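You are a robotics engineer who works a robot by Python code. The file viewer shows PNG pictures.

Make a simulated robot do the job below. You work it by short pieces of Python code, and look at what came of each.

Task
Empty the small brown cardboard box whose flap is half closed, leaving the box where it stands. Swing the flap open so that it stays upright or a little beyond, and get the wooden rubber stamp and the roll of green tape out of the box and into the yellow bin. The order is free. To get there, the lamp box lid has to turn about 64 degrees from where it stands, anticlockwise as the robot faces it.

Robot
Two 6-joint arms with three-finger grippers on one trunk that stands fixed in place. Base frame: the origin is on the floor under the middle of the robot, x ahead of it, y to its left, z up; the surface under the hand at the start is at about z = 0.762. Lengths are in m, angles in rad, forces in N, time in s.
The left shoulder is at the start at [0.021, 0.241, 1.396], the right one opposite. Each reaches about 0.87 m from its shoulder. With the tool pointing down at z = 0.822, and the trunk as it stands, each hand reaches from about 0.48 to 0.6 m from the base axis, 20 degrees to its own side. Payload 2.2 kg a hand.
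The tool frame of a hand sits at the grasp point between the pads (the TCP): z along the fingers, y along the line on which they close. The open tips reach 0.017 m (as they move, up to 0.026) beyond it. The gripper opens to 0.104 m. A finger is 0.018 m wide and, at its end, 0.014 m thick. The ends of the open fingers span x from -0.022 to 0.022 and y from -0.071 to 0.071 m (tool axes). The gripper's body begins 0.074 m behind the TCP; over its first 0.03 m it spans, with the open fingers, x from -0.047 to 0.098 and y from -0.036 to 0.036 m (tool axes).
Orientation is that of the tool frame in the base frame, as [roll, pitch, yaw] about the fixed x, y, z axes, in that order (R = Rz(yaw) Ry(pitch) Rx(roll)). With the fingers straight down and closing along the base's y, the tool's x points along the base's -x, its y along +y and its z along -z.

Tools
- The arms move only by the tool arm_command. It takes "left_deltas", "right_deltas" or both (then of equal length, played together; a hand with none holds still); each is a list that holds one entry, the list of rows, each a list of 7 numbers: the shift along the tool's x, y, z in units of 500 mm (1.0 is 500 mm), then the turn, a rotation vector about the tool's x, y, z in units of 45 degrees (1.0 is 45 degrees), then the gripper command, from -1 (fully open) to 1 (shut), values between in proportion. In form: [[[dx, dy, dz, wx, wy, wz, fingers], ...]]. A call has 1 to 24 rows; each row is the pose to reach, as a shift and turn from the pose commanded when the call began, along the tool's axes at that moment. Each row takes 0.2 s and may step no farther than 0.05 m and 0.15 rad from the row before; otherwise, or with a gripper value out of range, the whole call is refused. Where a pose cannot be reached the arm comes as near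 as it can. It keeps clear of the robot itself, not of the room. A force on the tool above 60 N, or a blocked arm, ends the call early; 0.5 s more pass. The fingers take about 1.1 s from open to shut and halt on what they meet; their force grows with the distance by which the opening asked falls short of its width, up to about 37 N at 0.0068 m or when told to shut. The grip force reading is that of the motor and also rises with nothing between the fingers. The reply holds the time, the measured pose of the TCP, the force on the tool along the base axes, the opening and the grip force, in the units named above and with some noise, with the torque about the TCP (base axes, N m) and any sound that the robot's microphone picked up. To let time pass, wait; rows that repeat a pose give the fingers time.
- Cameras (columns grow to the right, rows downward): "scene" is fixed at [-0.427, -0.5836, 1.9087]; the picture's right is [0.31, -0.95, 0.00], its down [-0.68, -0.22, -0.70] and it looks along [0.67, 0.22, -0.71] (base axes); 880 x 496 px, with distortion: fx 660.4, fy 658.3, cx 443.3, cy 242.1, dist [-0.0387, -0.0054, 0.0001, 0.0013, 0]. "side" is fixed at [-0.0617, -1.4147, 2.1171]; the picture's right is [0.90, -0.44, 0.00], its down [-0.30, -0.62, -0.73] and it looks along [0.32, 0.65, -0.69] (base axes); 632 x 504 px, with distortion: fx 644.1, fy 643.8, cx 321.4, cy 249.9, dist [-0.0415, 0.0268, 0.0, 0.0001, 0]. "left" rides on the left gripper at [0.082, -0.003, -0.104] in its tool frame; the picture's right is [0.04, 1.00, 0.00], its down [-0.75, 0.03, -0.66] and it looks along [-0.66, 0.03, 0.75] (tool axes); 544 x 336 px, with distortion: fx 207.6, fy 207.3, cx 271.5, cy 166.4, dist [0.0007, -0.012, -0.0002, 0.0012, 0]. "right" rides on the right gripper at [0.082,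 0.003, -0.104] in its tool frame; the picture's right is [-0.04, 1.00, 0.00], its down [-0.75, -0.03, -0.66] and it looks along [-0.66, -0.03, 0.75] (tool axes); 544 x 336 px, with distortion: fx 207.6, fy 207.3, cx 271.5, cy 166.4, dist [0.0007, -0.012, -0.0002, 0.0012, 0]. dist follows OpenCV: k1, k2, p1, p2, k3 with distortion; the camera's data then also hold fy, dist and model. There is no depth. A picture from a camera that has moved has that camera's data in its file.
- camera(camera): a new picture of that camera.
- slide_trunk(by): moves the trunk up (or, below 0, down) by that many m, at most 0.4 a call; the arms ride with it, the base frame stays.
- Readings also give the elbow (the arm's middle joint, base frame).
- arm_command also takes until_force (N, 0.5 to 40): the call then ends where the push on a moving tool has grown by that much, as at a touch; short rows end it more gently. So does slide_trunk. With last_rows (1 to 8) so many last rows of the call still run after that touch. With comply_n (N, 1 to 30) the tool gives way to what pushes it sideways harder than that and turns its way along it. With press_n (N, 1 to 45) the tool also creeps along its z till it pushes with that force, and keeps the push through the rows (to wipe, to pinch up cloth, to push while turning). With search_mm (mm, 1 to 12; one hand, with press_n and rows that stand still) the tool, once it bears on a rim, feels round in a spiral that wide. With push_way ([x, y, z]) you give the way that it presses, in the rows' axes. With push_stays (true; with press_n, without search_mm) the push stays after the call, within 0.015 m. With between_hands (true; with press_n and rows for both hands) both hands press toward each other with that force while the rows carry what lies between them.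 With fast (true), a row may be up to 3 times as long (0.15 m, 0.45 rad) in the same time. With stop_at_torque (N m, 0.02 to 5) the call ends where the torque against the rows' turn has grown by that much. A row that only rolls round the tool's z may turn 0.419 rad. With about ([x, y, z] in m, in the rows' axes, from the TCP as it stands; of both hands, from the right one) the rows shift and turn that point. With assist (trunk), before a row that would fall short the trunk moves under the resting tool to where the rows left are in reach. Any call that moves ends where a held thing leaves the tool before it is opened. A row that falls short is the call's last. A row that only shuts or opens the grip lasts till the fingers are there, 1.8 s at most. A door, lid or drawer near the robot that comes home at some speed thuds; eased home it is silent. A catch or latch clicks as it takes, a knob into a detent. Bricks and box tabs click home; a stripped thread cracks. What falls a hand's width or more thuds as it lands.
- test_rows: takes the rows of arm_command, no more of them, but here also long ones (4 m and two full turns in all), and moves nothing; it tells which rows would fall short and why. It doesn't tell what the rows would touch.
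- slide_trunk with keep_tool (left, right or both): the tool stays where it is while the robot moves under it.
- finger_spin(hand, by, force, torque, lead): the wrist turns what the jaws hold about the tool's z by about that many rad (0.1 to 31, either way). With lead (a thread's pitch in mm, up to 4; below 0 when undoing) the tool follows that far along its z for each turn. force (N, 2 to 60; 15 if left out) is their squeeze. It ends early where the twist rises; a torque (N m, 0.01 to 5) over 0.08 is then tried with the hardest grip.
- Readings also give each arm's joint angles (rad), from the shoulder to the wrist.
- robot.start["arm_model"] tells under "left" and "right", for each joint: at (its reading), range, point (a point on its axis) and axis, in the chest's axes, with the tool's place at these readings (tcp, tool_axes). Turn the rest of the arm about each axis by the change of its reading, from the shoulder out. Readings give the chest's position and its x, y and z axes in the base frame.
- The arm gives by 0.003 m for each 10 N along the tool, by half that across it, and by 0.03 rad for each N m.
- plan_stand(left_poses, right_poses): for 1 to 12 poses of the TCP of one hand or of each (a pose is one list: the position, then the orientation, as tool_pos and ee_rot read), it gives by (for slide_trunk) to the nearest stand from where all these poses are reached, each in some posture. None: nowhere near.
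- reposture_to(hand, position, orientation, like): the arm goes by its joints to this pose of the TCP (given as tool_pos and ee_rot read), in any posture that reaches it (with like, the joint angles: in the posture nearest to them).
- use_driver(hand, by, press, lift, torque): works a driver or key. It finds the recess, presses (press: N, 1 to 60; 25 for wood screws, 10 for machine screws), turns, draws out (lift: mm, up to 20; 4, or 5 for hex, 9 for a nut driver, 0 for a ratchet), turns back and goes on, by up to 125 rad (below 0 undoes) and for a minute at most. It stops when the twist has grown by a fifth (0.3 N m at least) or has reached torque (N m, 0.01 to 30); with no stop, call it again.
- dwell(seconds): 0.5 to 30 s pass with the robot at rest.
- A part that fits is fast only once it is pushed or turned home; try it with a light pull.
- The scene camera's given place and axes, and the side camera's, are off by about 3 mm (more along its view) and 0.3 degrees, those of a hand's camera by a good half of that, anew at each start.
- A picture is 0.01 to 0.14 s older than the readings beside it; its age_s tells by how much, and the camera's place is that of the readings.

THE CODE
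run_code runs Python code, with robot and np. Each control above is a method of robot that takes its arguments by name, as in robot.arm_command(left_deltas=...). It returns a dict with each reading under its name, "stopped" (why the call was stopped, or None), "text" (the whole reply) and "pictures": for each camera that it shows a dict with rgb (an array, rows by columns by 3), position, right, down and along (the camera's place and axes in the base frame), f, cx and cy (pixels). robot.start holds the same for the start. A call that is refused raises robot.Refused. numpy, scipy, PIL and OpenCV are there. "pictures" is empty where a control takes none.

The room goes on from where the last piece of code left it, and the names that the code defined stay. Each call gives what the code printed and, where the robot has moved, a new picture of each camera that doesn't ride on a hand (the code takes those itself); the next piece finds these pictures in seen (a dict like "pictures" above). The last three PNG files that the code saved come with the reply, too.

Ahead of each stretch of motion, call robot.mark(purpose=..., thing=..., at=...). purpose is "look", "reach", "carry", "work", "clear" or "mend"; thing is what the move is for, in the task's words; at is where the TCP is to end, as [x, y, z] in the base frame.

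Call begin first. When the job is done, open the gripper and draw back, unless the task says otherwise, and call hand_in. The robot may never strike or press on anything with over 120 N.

Request:
begin()

```text
The code runs in /workdir/runs/start0.
time: 0.0
left_tool_pos: [0.615, 0.2419, 1.0722]
left_ee_rot: [3.141, 0.001, 3.141]
left_contact_force: [-0.2, -1.3, 0.5]
left_torque: [0.0, -0.02, -0.03]
left_gripper_width: 0.1039
left_grasp_force: 0.1
left_joint angles: [0.895, 0.0, 0.0, 1.04, 0.0, -1.93, -0.002]
left_elbow: [0.3083, 0.2408, 1.2047]
right_tool_pos: [0.3351, -0.3867, 1.1953]
right_ee_rot: [-3.142, 0.0, 3.141]
right_contact_force: [0.2, 0.1, 0.2]
right_torque: [0.0, 0.0, 0.03]
right_gripper_width: 0.1042
right_grasp_force: 0.0
right_joint angles: [-0.265, 2.15, 0.0, 2.229, 1.876, -1.007, 0.651]
right_elbow: [0.0997, -0.526, 1.5711]
trunk travel left (down, up): [-0.587, 0.154]
chest position: [0.0024, -0.0006, 1.395]
chest axes: [[1.0, 0.0, -0.0059], [0.0, 1.0, 0.0001], [0.0059, -0.0001, 1.0]]
at 0 s; pictures: scene, side
```

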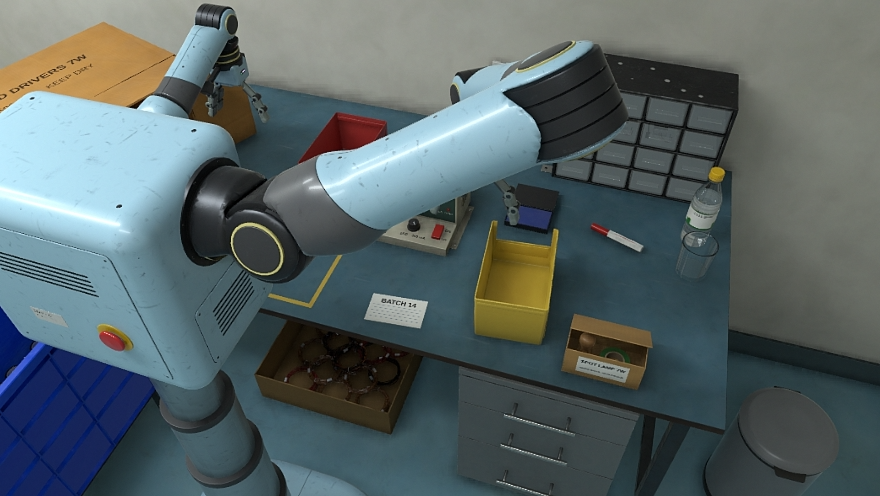

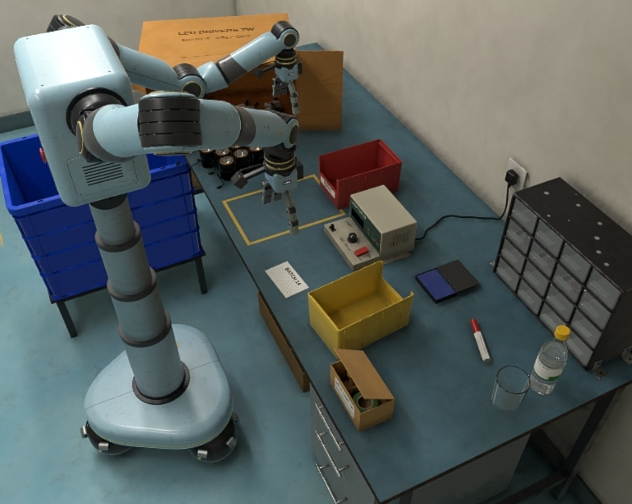

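```python
from PIL import Image
import cv2
S=robot.start
print(S.keys())
print(S['arm_model'])
for k,p in S['pictures'].items():
    print(k,{a:b for a,b in p.items() if a!='rgb'})
def crop(p,box,sc,name):
    im=Image.fromarray(p['rgb']).crop(box)
    im=im.resize((im.width*sc,im.height*sc),Image.BICUBIC); im.save(name)
crop(S['pictures']['scene'],(540,295,680,405),8,'a.png')
crop(S['pictures']['side'],(310,335,420,445),8,'b.png')
r=robot.camera(camera='right')
print(r.keys())
p=r['pictures']['right']; print({a:b for a,b in p.items() if a!='rgb'})
crop(p,(0,0,544,336),2,'c.png')
```

```text
dict_keys(['stopped', 'text', 'time', 'left_tool_pos', 'left_ee_rot', 'left_contact_force', 'left_torque', 'left_gripper_width', 'left_grasp_force', 'left_joint angles', 'left_elbow', 'right_tool_pos', 'right_ee_rot', 'right_contact_force', 'right_torque', 'right_gripper_width', 'right_grasp_force', 'right_joint angles', 'right_elbow', 'trunk travel left (down, up)', 'chest position', 'chest axes', 'pictures', 'arm_model'])
{'left': {'at': [0.895, 0.0, 0.0, 1.04091, -0.00017, -1.92999, -0.00122], 'range': [[-1.15192, 2.96706], [-0.40143, 2.56563], [0.0, 0.0], [0.03491, 2.51327], [-2.86234, 2.86234], [-2.00713, 2.00713], [-3.00197, 3.00197]], 'point': [[0.0195, 0.1704, 0.0002], [0.0195, 0.2413, 0.0002], [0.0998, 0.2413, -0.0642], [0.3063, 0.2413, -0.1906], [0.4119, 0.2413, -0.1828], [0.6131, 0.2414, -0.1058], [0.6134, 0.2414, -0.1608]], 'axis': [[0.0, -1.0, 0.0001], [0.6253, 0.0001, 0.7804], [0.0, 0.0, 0.0], [0.0, -1.0, 0.0001], [-0.9339, -0.0001, -0.3574], [0.0001, -1.0, -0.0001], [-0.0062, -0.0001, 1.0]], 'slides': [False, False, False, False, False, False, False], 'tcp': [0.6144, 0.2414, -0.318], 'tool_axes': [[-1.0, 0.0011, -0.0062], [0.0011, 1.0, 0.0001], [0.0062, 0.0001, -1.0]]},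 'right': {'at': [-0.26459, 2.15025, 0.0, 2.22966, 1.87588, -1.0074, 0.65083], 'range': [[-1.15192, 2.96706], [-0.40143, 2.56563], [0.0, 0.0], [0.03491, 2.51327], [-2.86234, 2.86234], [-2.00713, 2.00713], [-3.00197, 3.00197]], 'point': [[0.0195, -0.1701, 0.0003], [0.0195, -0.241, 0.0003], [0.0342, -0.3272, 0.0547], [0.0979, -0.5282, 0.1738], [0.1878, -0.4964, 0.1279], [0.3334, -0.3861, 0.0137], [0.3337, -0.3861, -0.0413]], 'axis': [[0.0, -1.0, 0.0001], [-0.9653, 0.0, 0.2611], [0.0, 0.0, 0.0], [0.2185, 0.5477, 0.8076], [0.6758, 0.5122, -0.5301], [0.6059, -0.7955, 0.0038], [0.006, -0.0002, -1.0]], 'slides': [False, False, False, False, False, False, False], 'tcp': [0.3347, -0.3861, -0.1985], 'tool_axes': [[-1.0, 0.0, -0.006], [0.0, 1.0, -0.0002], [0.006, -0.0002, -1.0]]}}
scene {'position': array([-0.427 , -0.5836,  1.9087]), 'right': array([ 0.3085, -0.9512,  0.    ]), 'down': array([-0.6779, -0.2199, -0.7015]), 'along': array([ 0.6673,  0.2164, -0.7127]), 'f': 660.4, 'cx': 443.3, 'cy': 242.1, 'fy': 658.3, 'dist': array([-0.0387, -0.0054,  0.0001,  0.0013,  0.    ]), 'model': 'radial', 'age_s': 0.09}
right {'position': array([ 0.2537, -0.3829,  1.2982]), 'right': array([ 4.070e-02,  9.992e-01, -6.000e-04]), 'down': array([ 0.754 , -0.0304,  0.6561]), 'along': array([ 0.6556, -0.0271, -0.7546]), 'f': 207.6, 'cx': 271.5, 'cy': 166.4, 'fy': 207.3, 'dist': array([ 0.0007, -0.012 , -0.0002,  0.0012,  0.    ]), 'model': 'radial', 'age_s': 0.037}
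left {'position': array([0.5333, 0.2396, 1.1773]), 'right': array([-3.820e-02,  9.992e-01, -6.000e-04]), 'down': array([0.7547, 0.0293, 0.6553]), 'along': array([ 0.6549,  0.0246, -0.7553]), 'f': 207.6, 'cx': 271.5, 'cy': 166.4, 'fy': 207.3, 'dist': array([ 0.0007, -0.012 , -0.0002,  0.0012,  0.    ]), 'model': 'radial', 'age_s': 0.041}
side {'position': array([-0.0617, -1.4147,  2.1171]), 'right': array([ 0.9002, -0.4354,  0.    ]), 'down': array([-0.2997, -0.6196, -0.7255]), 'along': array([ 0.3159,  0.6531, -0.6883]), 'f': 644.1, 'cx': 321.4, 'cy': 249.9, 'fy': 643.8, 'dist': array([-0.0415,  0.0268,  0.    ,  0.0001,  0.    ]), 'model': 'radial', 'age_s': 0.074}
dict_keys(['stopped', 'text', 'taken', 'pictures'])
{'position': array([ 0.2537, -0.3829,  1.2982]), 'right': array([ 4.070e-02,  9.992e-01, -6.000e-04]), 'down': array([ 0.754 , -0.0304,  0.6561]), 'along': array([ 0.6556, -0.0271, -0.7546]), 'f': 207.6, 'cx': 271.5, 'cy': 166.4, 'fy': 207.3, 'dist': array([ 0.0007, -0.012 , -0.0002,  0.0012,  0.    ]), 'model': 'radial', 'age_s': 0.037}
at 0 s; pictures: a.png, b.png, c.png
```

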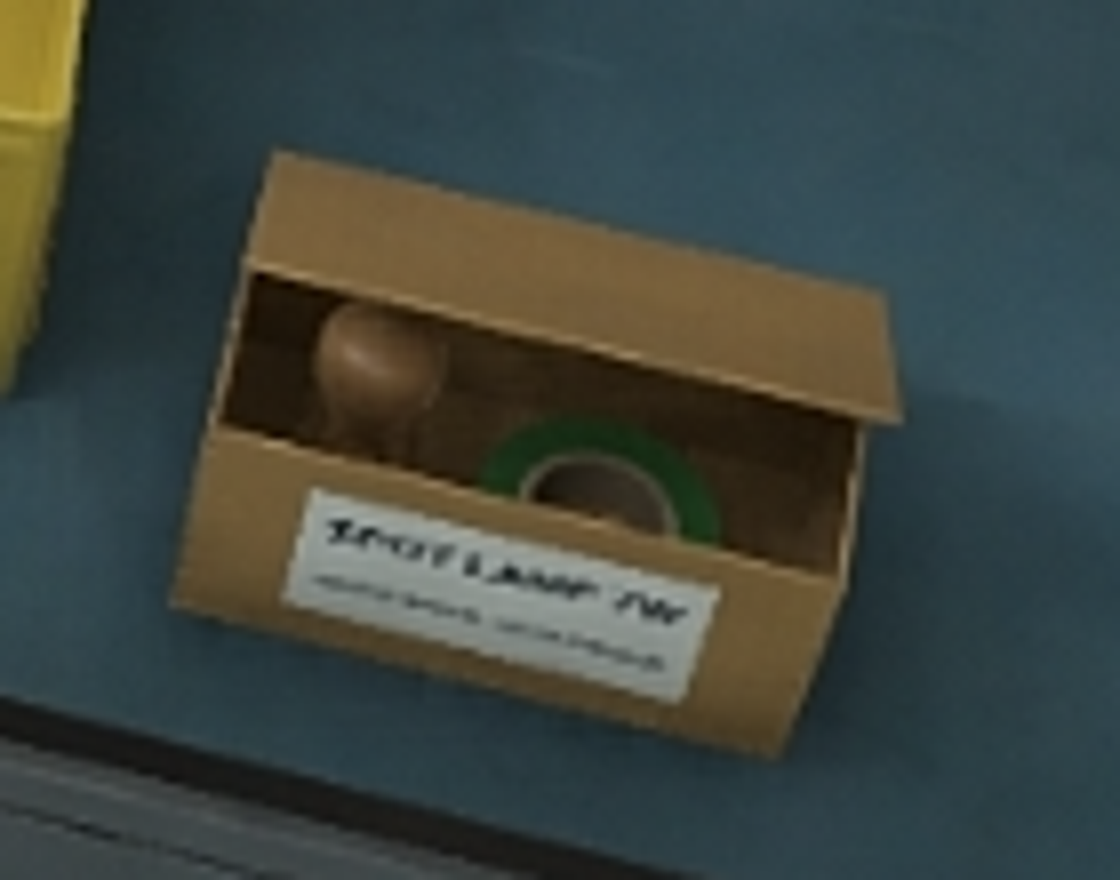

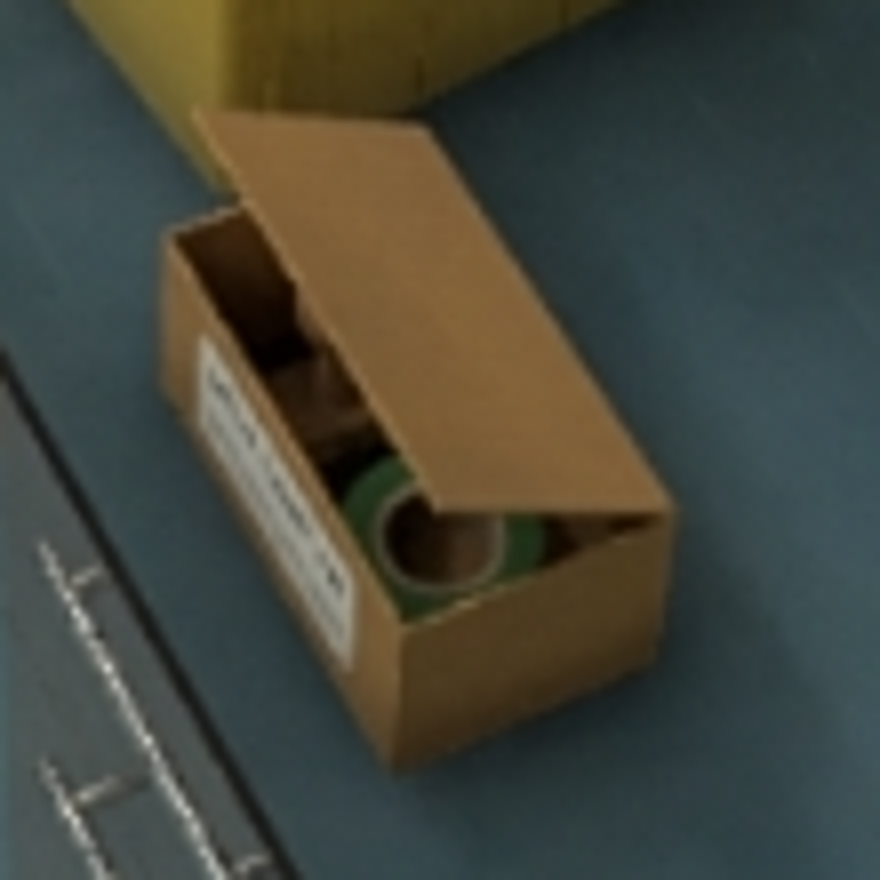

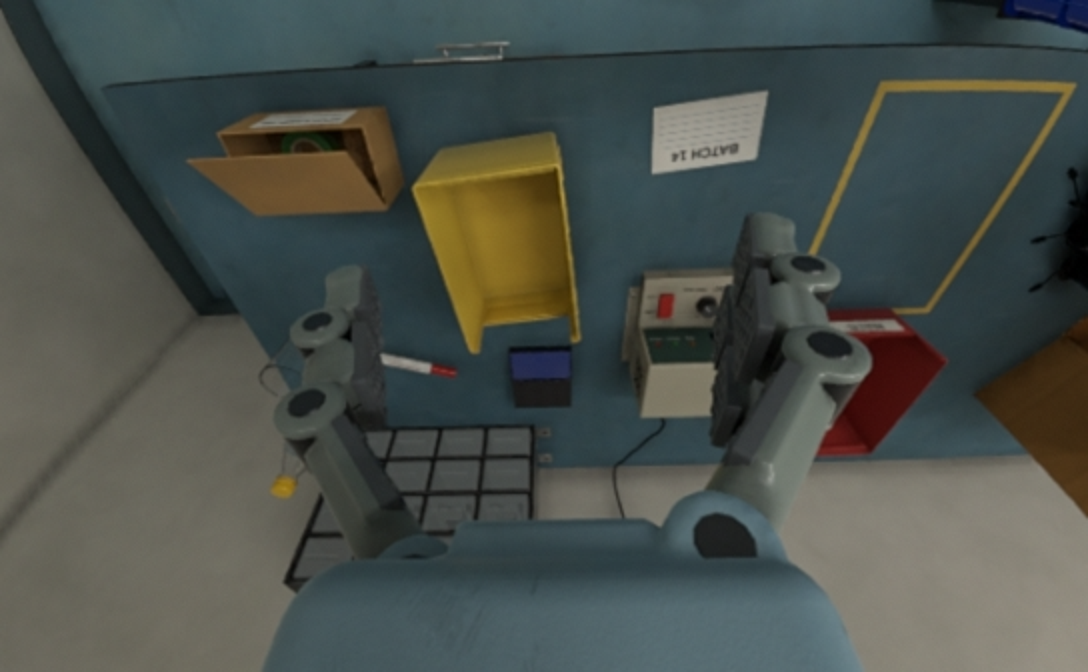

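```python
from scipy.optimize import least_squares
from scipy.spatial.transform import Rotation as Rot
np.set_printoptions(precision=4,suppress=True)
def Kd(p): return np.array([[p['f'],0,p['cx']],[0,p['fy'],p['cy']],[0,0,1.]]),np.array(p['dist'],float)
def Rc(p):
    M=np.array([p['right'],p['down'],p['along']],float)
    U,_,Vt=np.linalg.svd(M); return U@Vt
def proj(p,X):
    X=np.atleast_2d(np.array(X,float)); K,d=Kd(p)
    Xc=(X-p['position'])@Rc(p).T
    return cv2.projectPoints(Xc,np.zeros(3),np.zeros(3),K,d)[0][:,0]
def ray(p,uv):
    K,d=Kd(p); n=cv2.undistortPoints(np.array([[uv]],float),K,d)[0,0]
    v=Rc(p).T@np.array([n[0],n[1],1]); return v/np.linalg.norm(v)
def onz(p,uv,z):
    v=ray(p,uv); return p['position']+v*(z-p['position'][2])/v[2]
def tri(obs):
    A=np.zeros((3,3));b=np.zeros(3)
    for p,uv in obs:
        v=ray(p,uv);M=np.eye(3)-np.outer(v,v);A+=M;b+=M@p['position']
    X=np.linalg.solve(A,b)
    return X,[np.round(proj(p,X)[0]-uv,1) for p,uv in obs]
def un(uv,o,s): return np.array(o)+(np.array(uv)+.5)/s-.5
sc0=S['pictures']['scene'];sd0=S['pictures']['side'];rh0=p
pts={'hingeL':((277,150),(425,124),(387,209)),'hingeR':((884,291),(677,510),(256,215)),
'freeL':((247,263),(195,108),(347,151)),'freeR':((903,420),(437,511),(188,160)),
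'ftL':((215,425),(168,235),(362,126)),'ftR':((842,582),(404,628),(218,133)),
'fbL':((170,604),(162,390),(386,107)),'fbR':((778,760),(397,772),(252,114))}
P={}
for k,(a,b,c) in pts.items():
    o=[(sc0,un(a,(540,295),8)),(sd0,un(b,(310,335),8)),(rh0,un(c,(0,0),2))]
    X,e=tri(o);P[k]=X;print(k,X,e,tri(o[:2])[0])
print('tape',tri([(sc0,un((598,510),(540,295),8)),(sd0,un((442,535),(310,335),8))]))
for z in (.80,.81,.82,.83): print('knob',onz(sc0,un((380,362),(540,295),8),z))
crop(sc0,(460,205,580,355),6,'a.png')
crop(sd0,(295,250,425,370),7,'b.png')
crop(rh0,(80,40,300,190),5,'c.png')
```

```text
hingeL [ 0.456  -0.5754  0.8428] [array([-1.6,  0.5]), array([-0.5,  0.8]), array([-0.9,  1.8])] [ 0.4554 -0.578   0.8477]
hingeR [ 0.4556 -0.73    0.8442] [array([-0.9,  1.2]), array([-0.4,  0.2]), array([-0.4,  1.6])] [ 0.4559 -0.7312  0.8474]
freeL [ 0.3754 -0.575   0.8957] [array([-1.8,  0.7]), array([-0.8,  0.7]), array([-1.1,  2.6])] [ 0.3757 -0.5775  0.8999]
freeR [ 0.3746 -0.7297  0.8968] [array([-1.5,  1.4]), array([-0.2,  0.2]), array([-0.9,  2. ])] [ 0.374  -0.7317  0.9018]
ftL [ 0.367  -0.5764  0.8411] [array([-1.6,  0.7]), array([-0.5,  0.4]), array([-1.1,  2. ])] [ 0.367  -0.579   0.8453]
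ftR [ 0.3664 -0.7287  0.8415] [array([-1.4,  1.2]), array([-0.5,  0.3]), array([-0.7,  2.2])] [ 0.3667 -0.7305  0.8455]
fbL [ 0.367  -0.5754  0.7606] [array([-1.7,  1.2]), array([-0.3, -0. ]), array([-1.1,  1.7])] [ 0.3665 -0.5785  0.7658]
fbR [ 0.3654 -0.7308  0.7673] [array([-0.5,  0.5]), array([-1. ,  0.4]), array([-0.1,  1.7])] [ 0.3672 -0.7314  0.7678]
tape (array([ 0.4114, -0.6768,  0.7895]), [array([0.1, 0.2]), array([ 0.1, -0.2])])
knob [ 0.433  -0.6158  0.8   ]
knob [ 0.4252 -0.6155  0.81  ]
knob [ 0.4175 -0.6152  0.82  ]
knob [ 0.4097 -0.6149  0.83  ]
at 0 s; pictures: a.png, b.png, c.png
```

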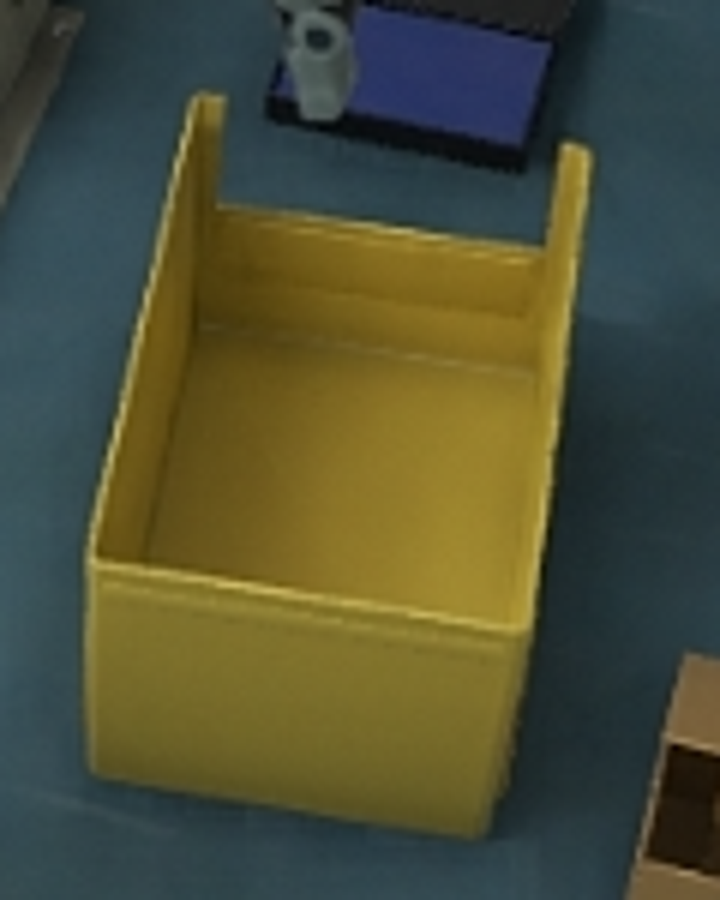

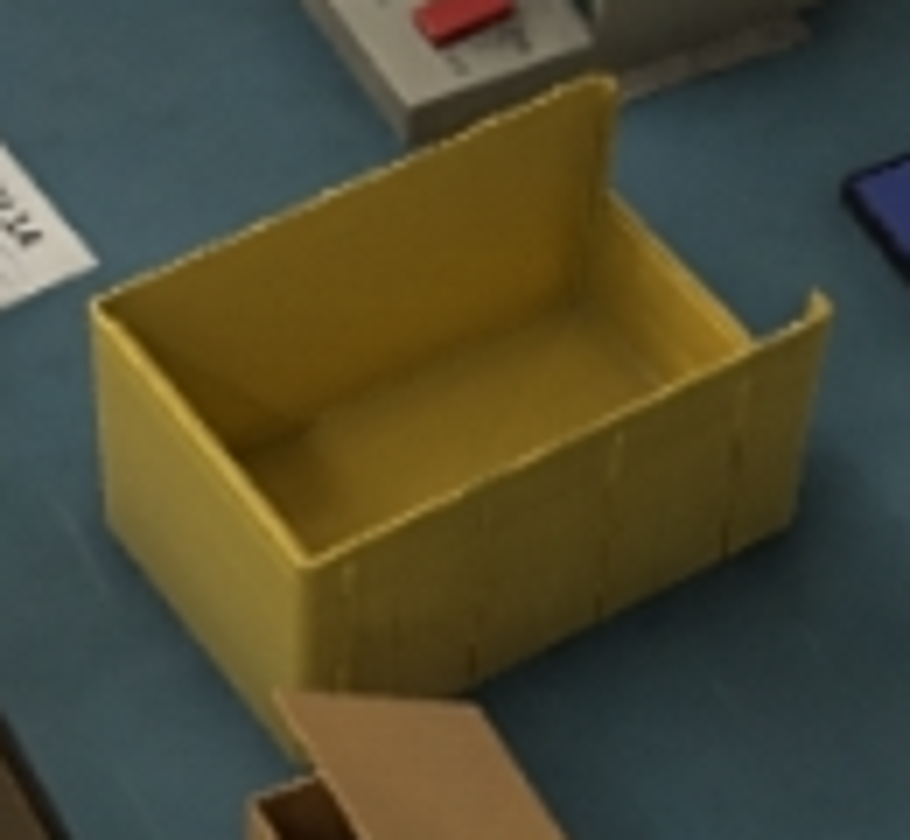

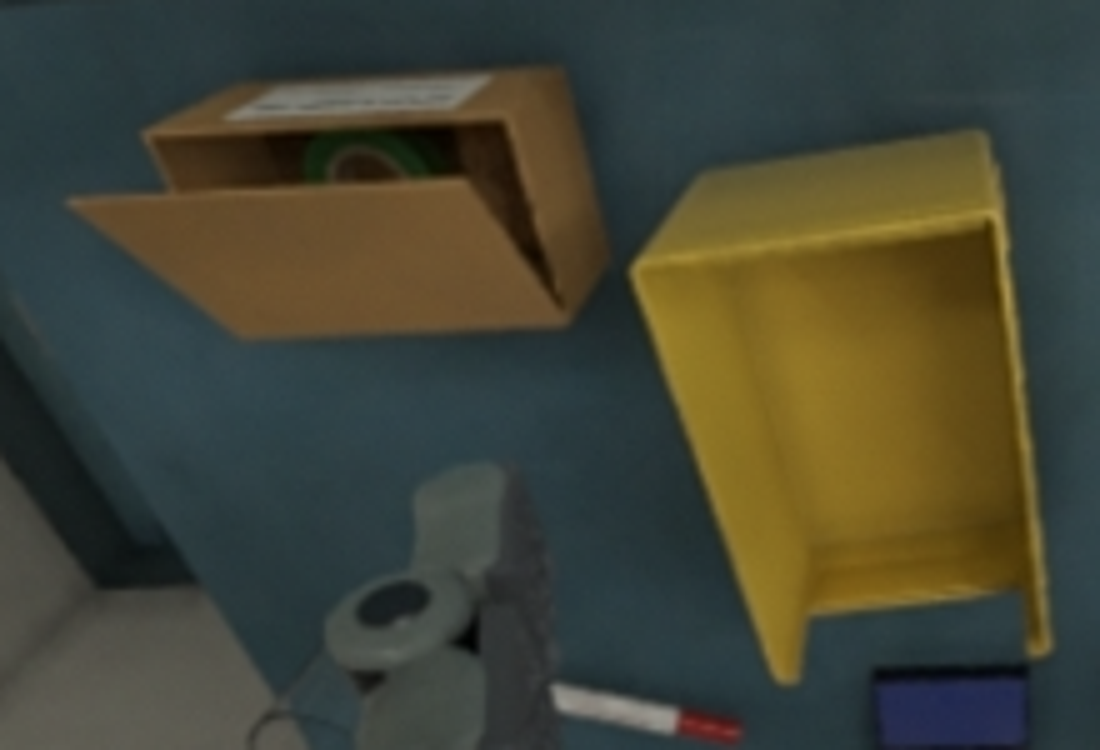

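```python
pts={'nearL':((92,562),(95,300),(997,210)),'nearR':((528,632),(305,567),(633,268)),
'farL':((197,95),(600,75),(1050,652)),'farR':((592,150),(830,310),(782,684))}
B={}
for k,(a,b,c) in pts.items():
    o=[(sc0,un(a,(460,205),6)),(sd0,un(b,(295,250),7)),(rh0,un(c,(80,40),5))]
    X,e=tri(o);B[k]=X;print(k,X,e)
def Rt(tilt=0,yaw=0):
    R0=np.array([[-1,0,0],[0,1,0],[0,0,-1.]])
    return Rot.from_euler('z',yaw,degrees=True).as_matrix()@Rot.from_euler('y',-tilt,degrees=True).as_matrix()@R0
def pose(X,R): return [float(v) for v in list(X)+list(Rot.from_matrix(R).as_euler('xyz'))]
print(Rt(30))
ps=[pose([.33,-.66,.88],Rt(35)),pose([.47,-.66,.93],Rt(0)),pose([.41,-.615,.82],Rt(0)),pose([.41,-.655,.785],Rt(0)),pose([.52,-.44,.785],Rt(0,8)),pose([.45,-.45,.97],Rt(0,8))]
print(robot.plan_stand(right_poses=ps)['text'])
l=robot.camera(camera='left')['pictures']['left']
crop(l,(0,0,544,336),2,'a.png')
crop(sd0,(220,130,330,245),8,'b.png')
crop(sc0,(185,40,285,140),8,'c.png')
```

```text
nearL [ 0.3984 -0.3782  0.8866] [array([-2.1, -0.3]), array([-1.1,  0.9]), array([-1.9,  2.4])]
nearR [ 0.4138 -0.5243  0.8853] [array([-1.5,  0.2]), array([-0.3,  0.5]), array([-1. ,  1.3])]
farL [ 0.6309 -0.3527  0.8835] [array([-1.7,  0.1]), array([0. , 0.3]), array([-1.1,  0.6])]
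farR [ 0.6462 -0.4997  0.885 ] [array([-1.6,  0. ]), array([0.4, 0.3]), array([-0.9,  0.3])]
[[-0.866  0.     0.5  ]
 [ 0.     1.     0.   ]
 [-0.5    0.    -0.866]]
by: None
at 0 s; pictures: scene, side, a.png, b.png, c.png
```

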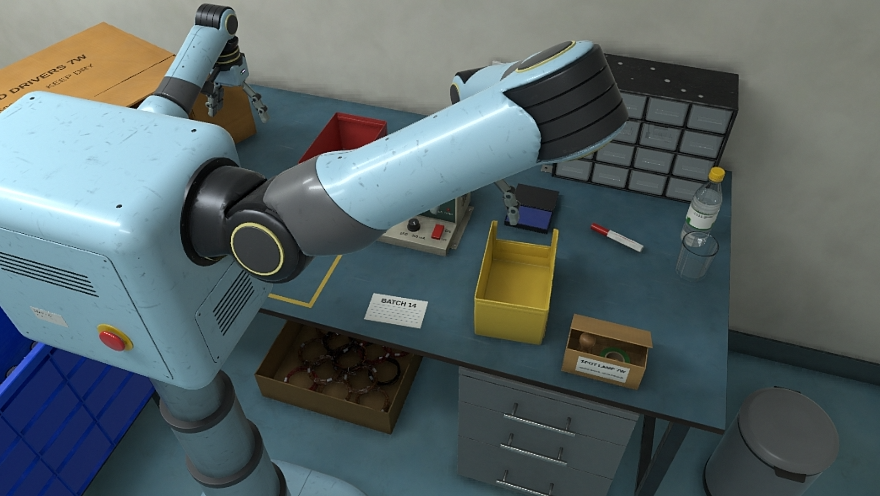

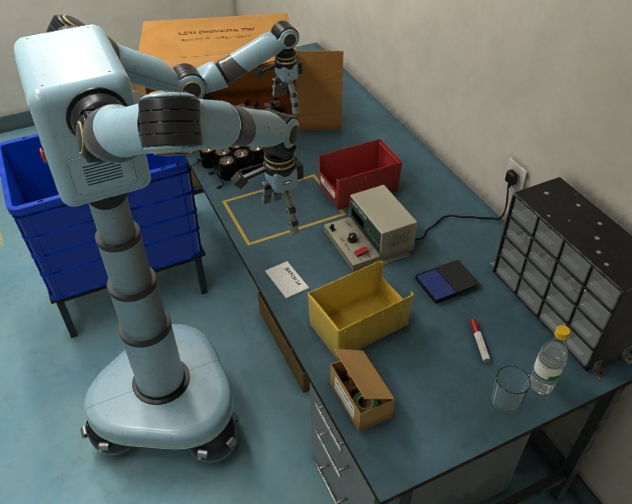

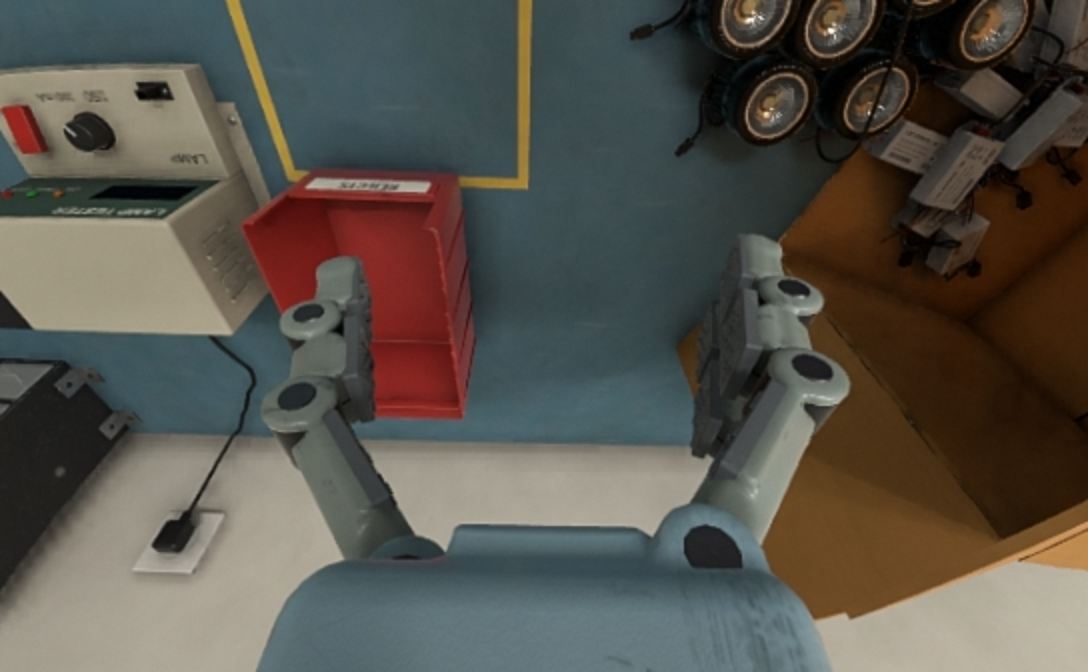

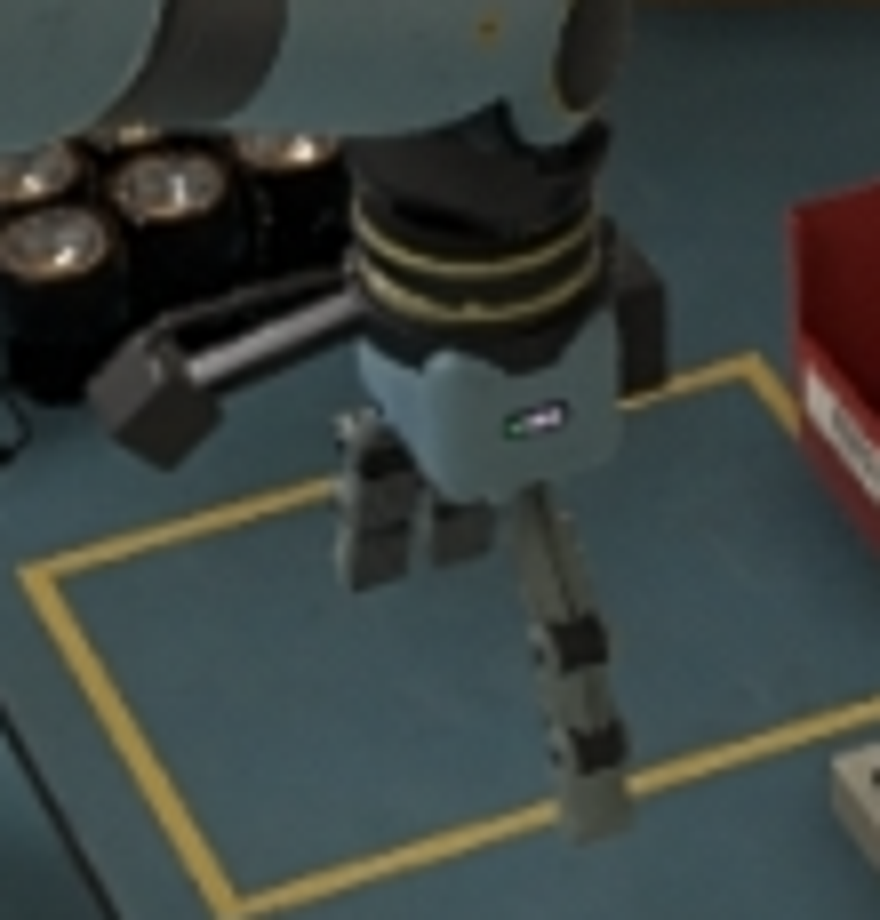

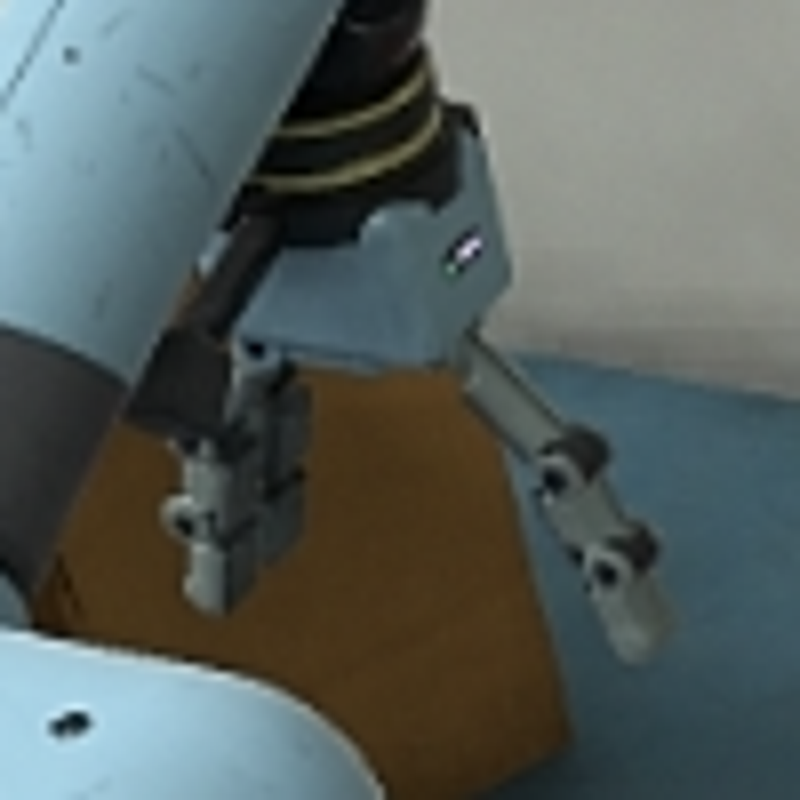

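```python
for q in ps: print(np.round(q,2),robot.plan_stand(right_poses=[q])['text'])
AM=S['arm_model']['right']; CH=np.array(S['chest position']); CA=np.array(S['chest axes']).T
def fk(q,ch=CH,allp=False):
    R=np.eye(3);t=np.zeros(3);js=[]
    for i in range(7):
        a=np.array(AM['axis'][i]);pt=np.array(AM['point'][i])
        js.append(ch+CA@(R@pt+t))
        if i==2: continue
        Ri=Rot.from_rotvec(a/np.linalg.norm(a)*(q[i]-AM['at'][i])).as_matrix()
        t=t+R@(pt-Ri@pt);R=R@Ri
    X=ch+CA@(R@np.array(AM['tcp'])+t);RR=CA@R@np.array(AM['tool_axes']).T
    return (X,RR,js) if allp else (X,RR)
print(fk(AM['at']))
idx=[0,1,3,4,5,6];lo=np.array(AM['range'])[idx,0];hi=np.array(AM['range'])[idx,1]
def ik(X,R,q0,dz=0):
    def f(v):
        q=np.zeros(7);q[idx]=v;x,r=fk(q,CH+[0,0,dz])
        return np.r_[x-X,.2*Rot.from_matrix(r@R.T).as_rotvec()]
    s=least_squares(f,np.clip(np.array(q0)[idx],lo+1e-3,hi-1e-3),bounds=(lo,hi))
    q=np.zeros(7);q[idx]=s.x;return q,np.linalg.norm(s.fun)
for dz in (0,-.1,-.15,-.2,-.25,-.3,-.35):
    print(dz)
    for pp in ps:
        q,e=ik(np.array(pp[:3]),Rot.from_euler('xyz',pp[3:]).as_matrix(),AM['at'],dz)
        print('  ',np.round(q,2),round(e,4),fk(q,CH+[0,0,dz],True)[2][3])
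```

```text
[ 0.33 -0.66  0.88  3.14  0.61  3.14] by: 0.0
[ 0.47 -0.66  0.93  3.14  0.    3.14] by: -0.3
[ 0.41 -0.62  0.82  3.14  0.    3.14] by: -0.3
[ 0.41 -0.66  0.78  3.14  0.    3.14] by: -0.3
[ 0.52 -0.44  0.78 -3.14  0.   -3.  ] by: -0.4
[ 0.45 -0.45  0.97 -3.14  0.   -3.  ] by: 0.0
(array([ 0.3359, -0.3867,  1.1945]), array([[-1.    , -0.    ,  0.0001],
       [ 0.    ,  1.    , -0.0001],
       [-0.0001, -0.0001, -1.    ]]))
0
   [-0.47  1.09  0.    1.25  1.75 -0.44 -0.73] 0.0 [-0.0235 -0.5457  1.2395]
   [ 0.95  0.69  0.    0.18  0.4  -1.27 -0.71] 0.0003 [ 0.2547 -0.459   1.2637]
   [ 0.48  0.64  0.    0.59  0.6  -1.22 -0.56] 0.0 [ 0.174  -0.447   1.1641]
   [ 0.65  0.64  0.    0.18  0.58 -0.95 -0.75] 0.0229 [ 0.2131 -0.4452  1.1934]
   [ 0.81  0.3   0.    0.18  0.25 -1.01 -0.49] 0.0037 [ 0.2785 -0.3438  1.1891]
   [-1.15  2.54  0.    1.6   2.48 -0.35 -0.08] 0.0176 [ 0.2923 -0.4373  1.4806]
-0.1
   [-0.89  1.57  0.    1.36  2.86 -0.28 -1.3 ] 0.0319 [ 0.0394 -0.5848  1.2702]
   [-1.15  2.26  0.    1.09  2.69 -0.72 -0.52] 0.027 [ 0.2333 -0.5071  1.3547]
   [ 0.3   0.8   0.    1.07  0.75 -1.51 -0.35] 0.0 [ 0.1218 -0.4868  1.0746]
   [ 0.47  0.75  0.    0.7   0.67 -1.36 -0.56] 0.0 [ 0.1617 -0.4764  1.0853]
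   [ 0.55  0.37  0.    0.96  0.32 -1.54 -0.35] 0.0 [ 0.2131 -0.3656  1.0367]
   [-0.92  2.49  0.    1.67  2.4  -0.58 -0.03] 0.0 [ 0.2576 -0.4499  1.4358]
-0.15
   [-0.74  1.57  0.    1.25  2.57 -0.55 -1.03] 0.0628 [ 0.0442 -0.5848  1.2246]
   [-1.15  2.29  0.    0.95  2.76 -0.92 -0.57] 0.0049 [ 0.2417 -0.4993  1.3084]
   [ 0.28  0.88  0.    1.2   0.83 -1.6  -0.28] 0.0 [ 0.1114 -0.5053  1.0422]
   [ 0.4   0.83  0.    0.92  0.75 -1.5  -0.47] 0.0 [ 0.1387 -0.495   1.043 ]
   [-1.15  2.57  0.    1.56  2.63 -0.27 -0.2 ] 0.0768 [ 0.2977 -0.4286  1.333 ]
   [-0.78  2.46  0.    1.71  2.36 -0.69 -0.01] 0.0 [ 0.231 -0.458  1.413]
-0.2
   [-0.52  1.57  0.    1.17  2.31 -0.85 -0.82] 0.0843 [ 0.0482 -0.5848  1.1799]
   [-1.04  2.28  0.    0.95  2.69 -1.03 -0.54] 0.0 [ 0.2316 -0.5013  1.2809]
   [ 0.29  0.95  0.    1.3   0.91 -1.69 -0.22] 0.0 [ 0.1063 -0.5217  1.0131]
   [ 0.37  0.91  0.    1.06  0.83 -1.6  -0.4 ] 0.0 [ 0.1259 -0.5119  1.0084]
   [-1.15  2.57  0.    1.47  2.83 -0.39 -0.4 ] 0.0435 [ 0.2977 -0.4286  1.283 ]
   [-0.65  2.45  0.    1.72  2.36 -0.81 -0.  ] 0.0 [ 0.2059 -0.4617  1.3861]
-0.25
   [-0.29  1.57  0.    1.15  2.1  -1.11 -0.66] 0.0972 [ 0.051  -0.5848  1.1363]
   [-0.92  2.27  0.    0.96  2.61 -1.12 -0.5 ] 0.0 [ 0.2171 -0.5033  1.2553]
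   [-0.87  2.12  0.    1.37  2.29 -0.81 -0.24] 0.0 [ 0.1785 -0.535   1.2354]
   [-1.09  2.16  0.    1.16  2.57 -0.78 -0.5 ] 0.0 [ 0.2064 -0.5263  1.2053]
   [-1.09  2.57  0.    1.44  2.84 -0.52 -0.4 ] 0.03 [ 0.292  -0.4286  1.2493]
   [-0.53  2.45  0.    1.72  2.38 -0.92 -0.02] 0.0 [ 0.1838 -0.4605  1.3564]
-0.3
   [-0.06  1.57  0.    1.16  1.92 -1.32 -0.53] 0.1028 [ 0.0522 -0.5848  1.093 ]
   [-0.82  2.28  0.    0.95  2.56 -1.23 -0.49] 0.0 [ 0.2067 -0.5017  1.2253]
   [-0.69  2.06  0.    1.41  2.17 -0.96 -0.17] 0.0 [ 0.1492 -0.5441  1.2003]
   [-0.89  2.1   0.    1.22  2.38 -0.89 -0.39] 0.0 [ 0.1771 -0.5375  1.1795]
   [-0.98  2.57  0.    1.47  2.74 -0.62 -0.31] 0.0232 [ 0.278  -0.4286  1.2301]
   [-0.44  2.47  0.    1.69  2.43 -1.03 -0.05] 0.0 [ 0.1655 -0.4546  1.3248]
-0.35
   [ 0.15  1.57  0.    1.19  1.79 -1.5  -0.43] 0.1017 [ 0.052  -0.5848  1.0494]
   [-0.75  2.3   0.    0.9   2.55 -1.33 -0.49] 0.0 [ 0.2015 -0.4964  1.1919]
   [-0.53  2.04  0.    1.43  2.11 -1.1  -0.14] 0.0 [ 0.1272 -0.5482  1.1621]
   [-0.72  2.06  0.    1.26  2.25 -1.02 -0.32] 0.0 [ 0.1514 -0.5445  1.1463]
   [-0.86  2.57  0.    1.49  2.68 -0.72 -0.25] 0.0193 [ 0.2614 -0.4286  1.2078]
   [-0.37  2.51  0.    1.64  2.49 -1.14 -0.1 ] 0.0 [ 0.1512 -0.4448  1.2916]
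at 0 s; pictures: scene, side
```

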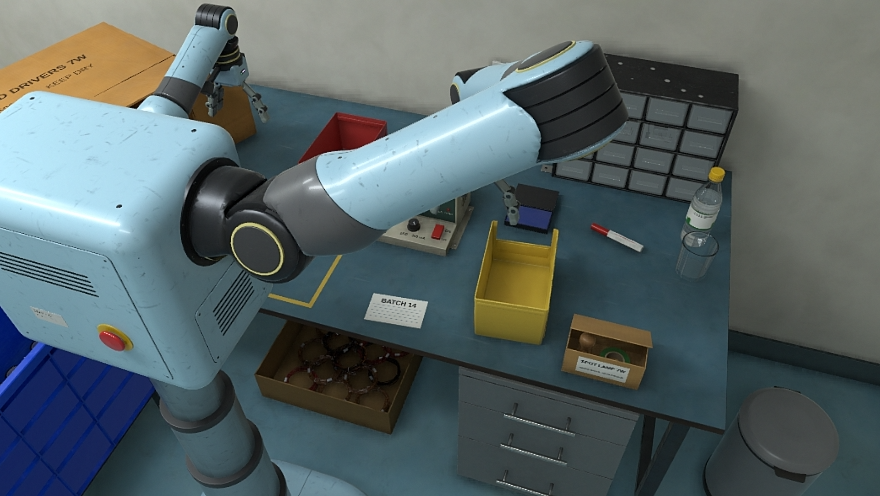

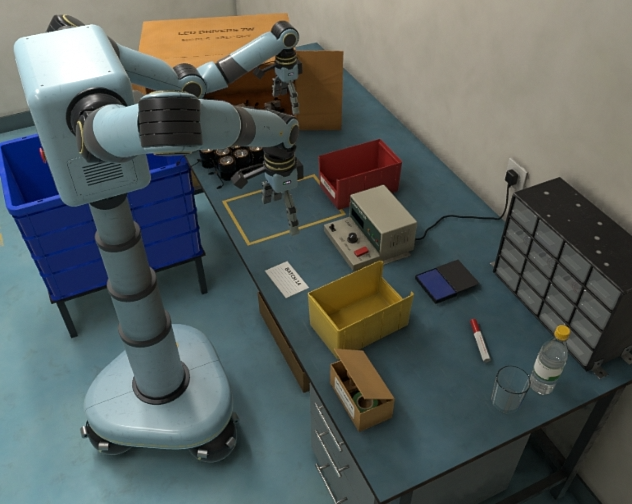

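```python
qA=[.3,.85,0,1.1,.8,-1.5,-.35]
tests={'pre':([.305,-.675,.93],Rt(22)),'hook':([.355,-.675,.885],Rt(22)),'mid':([.40,-.675,.92],Rt(15)),'end':([.455,-.675,.935],Rt(8)),'ovst':([.41,-.615,.93],Rt(0)),'st':([.41,-.615,.82],Rt(0)),
'hi':([.41,-.615,.98],Rt(0)),'hibin':([.48,-.44,.98],Rt(0,6)),'binst':([.48,-.44,.82],Rt(0,6)),'tape':([.41,-.655,.79],Rt(0)),'hitape':([.41,-.655,.96],Rt(0)),'hibin2':([.56,-.42,.96],Rt(0,6)),'bintape':([.57,-.42,.79],Rt(0,6))}
for dz in (-.06,-.08,-.1,-.12):
    print(dz)
    for k,(X,R) in tests.items():
        q,e=ik(np.array(X),R,qA,dz); print('  ',k,np.round(q,2),round(e,4),np.round(fk(q,CH+[0,0,dz],True)[2][3],2))
q,e=ik(np.array(tests['pre'][0]),tests['pre'][1],qA,-.08)
for s in np.linspace(0,1,11):
    X,R=fk(np.array(AM['at'])*(1-s)+q*s,CH+[0,0,-.08]);print(X,R[:,2])
```

```text
-0.06
   pre [-0.74  1.57  0.    1.29  2.13 -0.61 -0.61] 0.0364 [ 0.04 -0.58  1.31]
   hook [-0.36  1.25  0.    1.3   1.51 -0.77 -0.37] 0.0 [ 0.01 -0.57  1.22]
   mid [ 0.05  1.09  0.    1.2   1.2  -1.2  -0.36] 0.0 [ 0.06 -0.55  1.18]
   end [ 0.52  0.87  0.    0.89  0.8  -1.48 -0.5 ] 0.0 [ 0.16 -0.5   1.16]
   ovst [ 0.28  0.91  0.    1.24  0.86 -1.64 -0.26] 0.0 [ 0.11 -0.51  1.14]
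   st [ 0.34  0.73  0.    0.93  0.69 -1.41 -0.42] 0.0 [ 0.14 -0.47  1.1 ]
   hi [ 0.3   0.98  0.    1.33  0.94 -1.72 -0.2 ] 0.0 [ 0.11 -0.53  1.16]
   hibin [ 0.47  0.54  0.    1.53  0.53 -2.   -0.13] 0.0 [ 0.18 -0.42  1.09]
   binst [ 0.39  0.41  0.    1.17  0.38 -1.59 -0.26] 0.0 [ 0.17 -0.38  1.06]
   tape [ 0.6   0.7   0.    0.44  0.6  -1.22 -0.67] 0.0 [ 0.19 -0.46  1.13]
   hitape [ 0.37  0.96  0.    1.13  0.87 -1.67 -0.36] 0.0 [ 0.12 -0.52  1.16]
   hibin2 [ 0.71  0.36  0.    1.13  0.28 -1.86 -0.26] 0.0 [ 0.25 -0.36  1.11]
   bintape [ 0.94  0.27  0.    0.18  0.18 -1.13 -0.4 ] 0.0021 [ 0.31 -0.33  1.16]
-0.08
   pre [-0.68  1.57  0.    1.27  2.1  -0.72 -0.6 ] 0.0464 [ 0.05 -0.58  1.3 ]
   hook [-0.47  1.37  0.    1.35  1.63 -0.69 -0.35] 0.0 [ 0.02 -0.58  1.24]
   mid [ 0.02  1.15  0.    1.24  1.25 -1.2  -0.33] 0.0 [ 0.05 -0.55  1.17]
   end [ 0.52  0.9   0.    0.94  0.82 -1.52 -0.48] 0.0 [ 0.15 -0.51  1.14]
   ovst [ 0.28  0.94  0.    1.28  0.89 -1.67 -0.23] 0.0 [ 0.11 -0.52  1.13]
   st [ 0.32  0.76  0.    1.    0.72 -1.46 -0.38] 0.0 [ 0.13 -0.48  1.09]
   hi [ 0.31  1.01  0.    1.36  0.97 -1.76 -0.18] 0.0 [ 0.11 -0.53  1.15]
   hibin [ 0.47  0.57  0.    1.57  0.58 -2.01 -0.1 ] 0.0066 [ 0.18 -0.43  1.07]
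   binst [ 0.39  0.43  0.    1.23  0.4  -1.64 -0.24] 0.0 [ 0.17 -0.38  1.04]
   tape [ 0.51  0.73  0.    0.61  0.65 -1.31 -0.6 ] 0.0 [ 0.17 -0.47  1.11]
   hitape [ 0.38  0.99  0.    1.17  0.9  -1.7  -0.34] 0.0 [ 0.12 -0.53  1.15]
   hibin2 [ 0.73  0.37  0.    1.17  0.29 -1.91 -0.26] 0.0 [ 0.26 -0.37  1.09]
   bintape [ 0.82  0.28  0.    0.47  0.2  -1.31 -0.36] 0.0 [ 0.28 -0.34  1.11]
-0.1
   pre [-0.6   1.57  0.    1.24  2.06 -0.83 -0.58] 0.0551 [ 0.05 -0.58  1.28]
   hook [-0.69  1.57  0.    1.37  1.93 -0.54 -0.4 ] 0.0035 [ 0.05 -0.58  1.28]
   mid [-0.    1.2   0.    1.28  1.3  -1.21 -0.3 ] 0.0 [ 0.05 -0.56  1.17]
   end [ 0.52  0.92  0.    0.98  0.83 -1.56 -0.46] 0.0 [ 0.15 -0.51  1.13]
   ovst [ 0.29  0.97  0.    1.31  0.93 -1.71 -0.21] 0.0 [ 0.11 -0.52  1.12]
   st [ 0.3   0.8   0.    1.07  0.75 -1.51 -0.35] 0.0 [ 0.12 -0.49  1.07]
   hi [ 0.33  1.04  0.    1.38  0.99 -1.79 -0.17] 0.0 [ 0.11 -0.54  1.14]
   hibin [ 0.47  0.61  0.    1.61  0.64 -2.01 -0.07] 0.0143 [ 0.18 -0.44  1.06]
   binst [ 0.39  0.45  0.    1.29  0.42 -1.7  -0.23] 0.0 [ 0.17 -0.39  1.02]
   tape [ 0.46  0.76  0.    0.73  0.68 -1.38 -0.55] 0.0 [ 0.16 -0.48  1.09]
   hitape [ 0.39  1.01  0.    1.19  0.92 -1.74 -0.32] 0.0 [ 0.12 -0.53  1.14]
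   hibin2 [ 0.75  0.37  0.    1.2   0.3  -1.96 -0.25] 0.0 [ 0.26 -0.37  1.08]
   bintape [ 0.77  0.29  0.    0.63  0.21 -1.42 -0.34] 0.0 [ 0.27 -0.34  1.08]
-0.12
   pre [-0.53  1.57  0.    1.22  2.02 -0.93 -0.56] 0.0625 [ 0.05 -0.58  1.26]
   hook [-0.63  1.57  0.    1.35  1.92 -0.63 -0.4 ] 0.0135 [ 0.05 -0.58  1.26]
   mid [-0.03  1.26  0.    1.31  1.35 -1.2  -0.27] 0.0 [ 0.05 -0.57  1.17]
   end [ 0.53  0.94  0.    1.02  0.85 -1.6  -0.44] 0.0 [ 0.15 -0.52  1.12]
   ovst [ 0.3   1.    0.    1.34  0.95 -1.74 -0.19] 0.0 [ 0.11 -0.53  1.11]
   st [ 0.29  0.83  0.    1.13  0.78 -1.55 -0.32] 0.0 [ 0.12 -0.49  1.06]
   hi [ 0.35  1.06  0.    1.4   1.01 -1.83 -0.16] 0.0 [ 0.11 -0.54  1.13]
   hibin [ 0.48  0.65  0.    1.64  0.7  -2.01 -0.04] 0.0214 [ 0.17 -0.45  1.04]
   binst [ 0.39  0.46  0.    1.34  0.43 -1.75 -0.21] 0.0 [ 0.17 -0.39  1.  ]
   tape [ 0.43  0.79  0.    0.82  0.71 -1.44 -0.51] 0.0 [ 0.15 -0.49  1.07]
   hitape [ 0.41  1.03  0.    1.22  0.94 -1.78 -0.31] 0.0 [ 0.12 -0.54  1.13]
   hibin2 [ 0.77  0.38  0.    1.22  0.3  -2.   -0.25] 0.0 [ 0.26 -0.37  1.07]
   bintape [ 0.75  0.3   0.    0.74  0.22 -1.5  -0.33] 0.0 [ 0.27 -0.34  1.05]
[ 0.3359 -0.3867  1.1145] [ 0.0001 -0.0001 -1.    ]
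[ 0.3574 -0.4019  1.1019] [ 0.0257  0.0621 -0.9978]
[ 0.3759 -0.4213  1.0875] [ 0.0558  0.1143 -0.9919]
[ 0.3908 -0.4448  1.071 ] [ 0.0893  0.1554 -0.9838]
[ 0.4012 -0.4722  1.0523] [ 0.1248  0.1843 -0.975 ]
[ 0.4065 -0.5031  1.0315] [ 0.1606  0.2003 -0.9665]
[ 0.4059 -0.5371  1.0088] [ 0.195   0.2031 -0.9596]
[ 0.3986 -0.5735  0.9846] [ 0.2258  0.1927 -0.955 ]
[ 0.3841 -0.6115  0.9593] [ 0.2508  0.1699 -0.9531]
[ 0.3619 -0.6505  0.9336] [ 0.2679  0.1353 -0.9539]
[ 0.3317 -0.6895  0.9084] [ 0.275   0.0904 -0.9572]
at 0 s; pictures: none, as the robot has not moved
```

```python
from scipy.spatial.transform import Slerp
def gcmd(w): return float(np.clip(1-2*w/0.104,-1,1))
def rows_from(cur,path):
    X0,R0=cur;out=[]
    for X,R,g in path:
        d=R0.T@(np.array(X)-X0)/.5; w=Rot.from_matrix(R0.T@R).as_rotvec()/(np.pi/4)
        out.append([float(v) for v in list(d)+list(w)+[g]])
    return out
def meas(r): return np.array(r['right_tool_pos']),Rot.from_euler('xyz',r['right_ee_rot']).as_matrix()
cur=meas(S)
pre=(np.array([.338,-.685,.95]),Rt(8))
print(robot.test_rows(right_deltas=[rows_from(cur,[(pre[0]+[0,0,.08],pre[1],-1)])])['text'])
print(robot.test_rows(right_deltas=[rows_from(cur,[(np.array([.41,-.655,.79+.08]),Rt(0),-1)])])['text'])
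print(robot.test_rows(right_deltas=[rows_from(cur,[(np.array([.55,-.43,.79+.08]),Rt(0,6),-1)])])['text'])
H=np.array([.456,0,.8435]);L=.0965
def sweep_pose(th,a,s,y=-.685):
    R=Rt(a);t=np.radians(th);E=H+[-L*np.cos(t),y,L*np.sin(t)]
    return E-R@np.array([-.022,0,s]),R
qp,e=ik(*pre,qA,-.08);print('pre',qp,e)
for th,a,s in [(33,15,-.005),(45,15,0),(60,14,.005),(75,10,.008),(90,5,.008),(100,0,.008)]:
    X,R=sweep_pose(th,a,s);q,e=ik(X,R,qA,-.08);print(th,X,np.round(q,2),round(e,4))
for s in np.linspace(0,1,11):
    X,R,js=fk(np.array(AM['at'])*(1-s)+qp*s,CH+[0,0,-.08],True);print(X,R[:,2],js[3])
```

```text
right hand would fall short: row 1 (row 1: the arm can't take that pose from this posture; short by 0.287 m and 0.122 rad; the last pose is in reach with the trunk moved by 0.05 m; with assist the robot looks for a place from which the rows are in reach)
right hand would fall short: row 1 (row 1: joint 1 at its end (1 is at the shoulder); short by 0.131 m and 0.0 rad; another posture of the arm reaches the last pose; with assist the robot looks for a place from which the rows are in reach)
right hand would fall short: row 1 (row 1: joint 2 at its end (1 is at the shoulder); short by 0.221 m and 0.052 rad; another posture of the arm reaches the last pose; with assist the robot looks for a place from which the rows are in reach)
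pre [-0.485   1.5709  0.      1.3382  1.7399 -0.9759 -0.2866] 0.004747287507726174
33 [ 0.3551 -0.685   0.8855] [-0.23  1.24  0.    1.26  1.42 -1.   -0.35] 0.0
45 [ 0.3665 -0.685   0.906 ] [-0.19  1.26  0.    1.27  1.42 -1.04 -0.33] 0.0
60 [ 0.3852 -0.685   0.9266] [-0.04  1.21  0.    1.24  1.32 -1.18 -0.33] 0.0
75 [ 0.408  -0.685   0.9408] [ 0.22  1.08  0.    1.14  1.11 -1.41 -0.38] 0.0
90 [ 0.4334 -0.685   0.9461] [ 0.49  0.94  0.    0.96  0.84 -1.58 -0.48] 0.0
100 [ 0.4508 -0.685   0.9465] [ 0.71  0.84  0.    0.75  0.6  -1.64 -0.58] 0.0
[ 0.3359 -0.3867  1.1145] [ 0.0001 -0.0001 -1.    ] [ 0.1013 -0.5288  1.4882]
[ 0.358  -0.4079  1.1073] [ 0.035   0.0253 -0.9991] [ 0.1002 -0.5392  1.4701]
[ 0.3765 -0.4324  1.0982] [ 0.0668  0.044  -0.9968] [ 0.0982 -0.5486  1.4517]
[ 0.3907 -0.4599  1.0871] [ 0.0948  0.0562 -0.9939] [ 0.0953 -0.557   1.433 ]
[ 0.4004 -0.4897  1.0737] [ 0.1181  0.0621 -0.9911] [ 0.0914 -0.5643  1.414 ]
[ 0.405  -0.5216  1.0579] [ 0.1361  0.0624 -0.9888] [ 0.0865 -0.5705  1.3949]
[ 0.4041 -0.5547  1.0398] [ 0.1481  0.0576 -0.9873] [ 0.0807 -0.5757  1.3758]
[ 0.3975 -0.5884  1.0196] [ 0.1534  0.0486 -0.987 ] [ 0.074  -0.5797  1.3568]
[ 0.3849 -0.6221  0.9973] [ 0.1516  0.0363 -0.9878] [ 0.0664 -0.5825  1.3378]
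[ 0.366  -0.6549  0.9735] [ 0.1421  0.0218 -0.9896] [ 0.058  -0.5843  1.3192]
[ 0.341  -0.6861  0.9484] [ 0.1248  0.0061 -0.9922] [ 0.0487 -0.5848  1.3009]
at 0 s; pictures: scene, side
```

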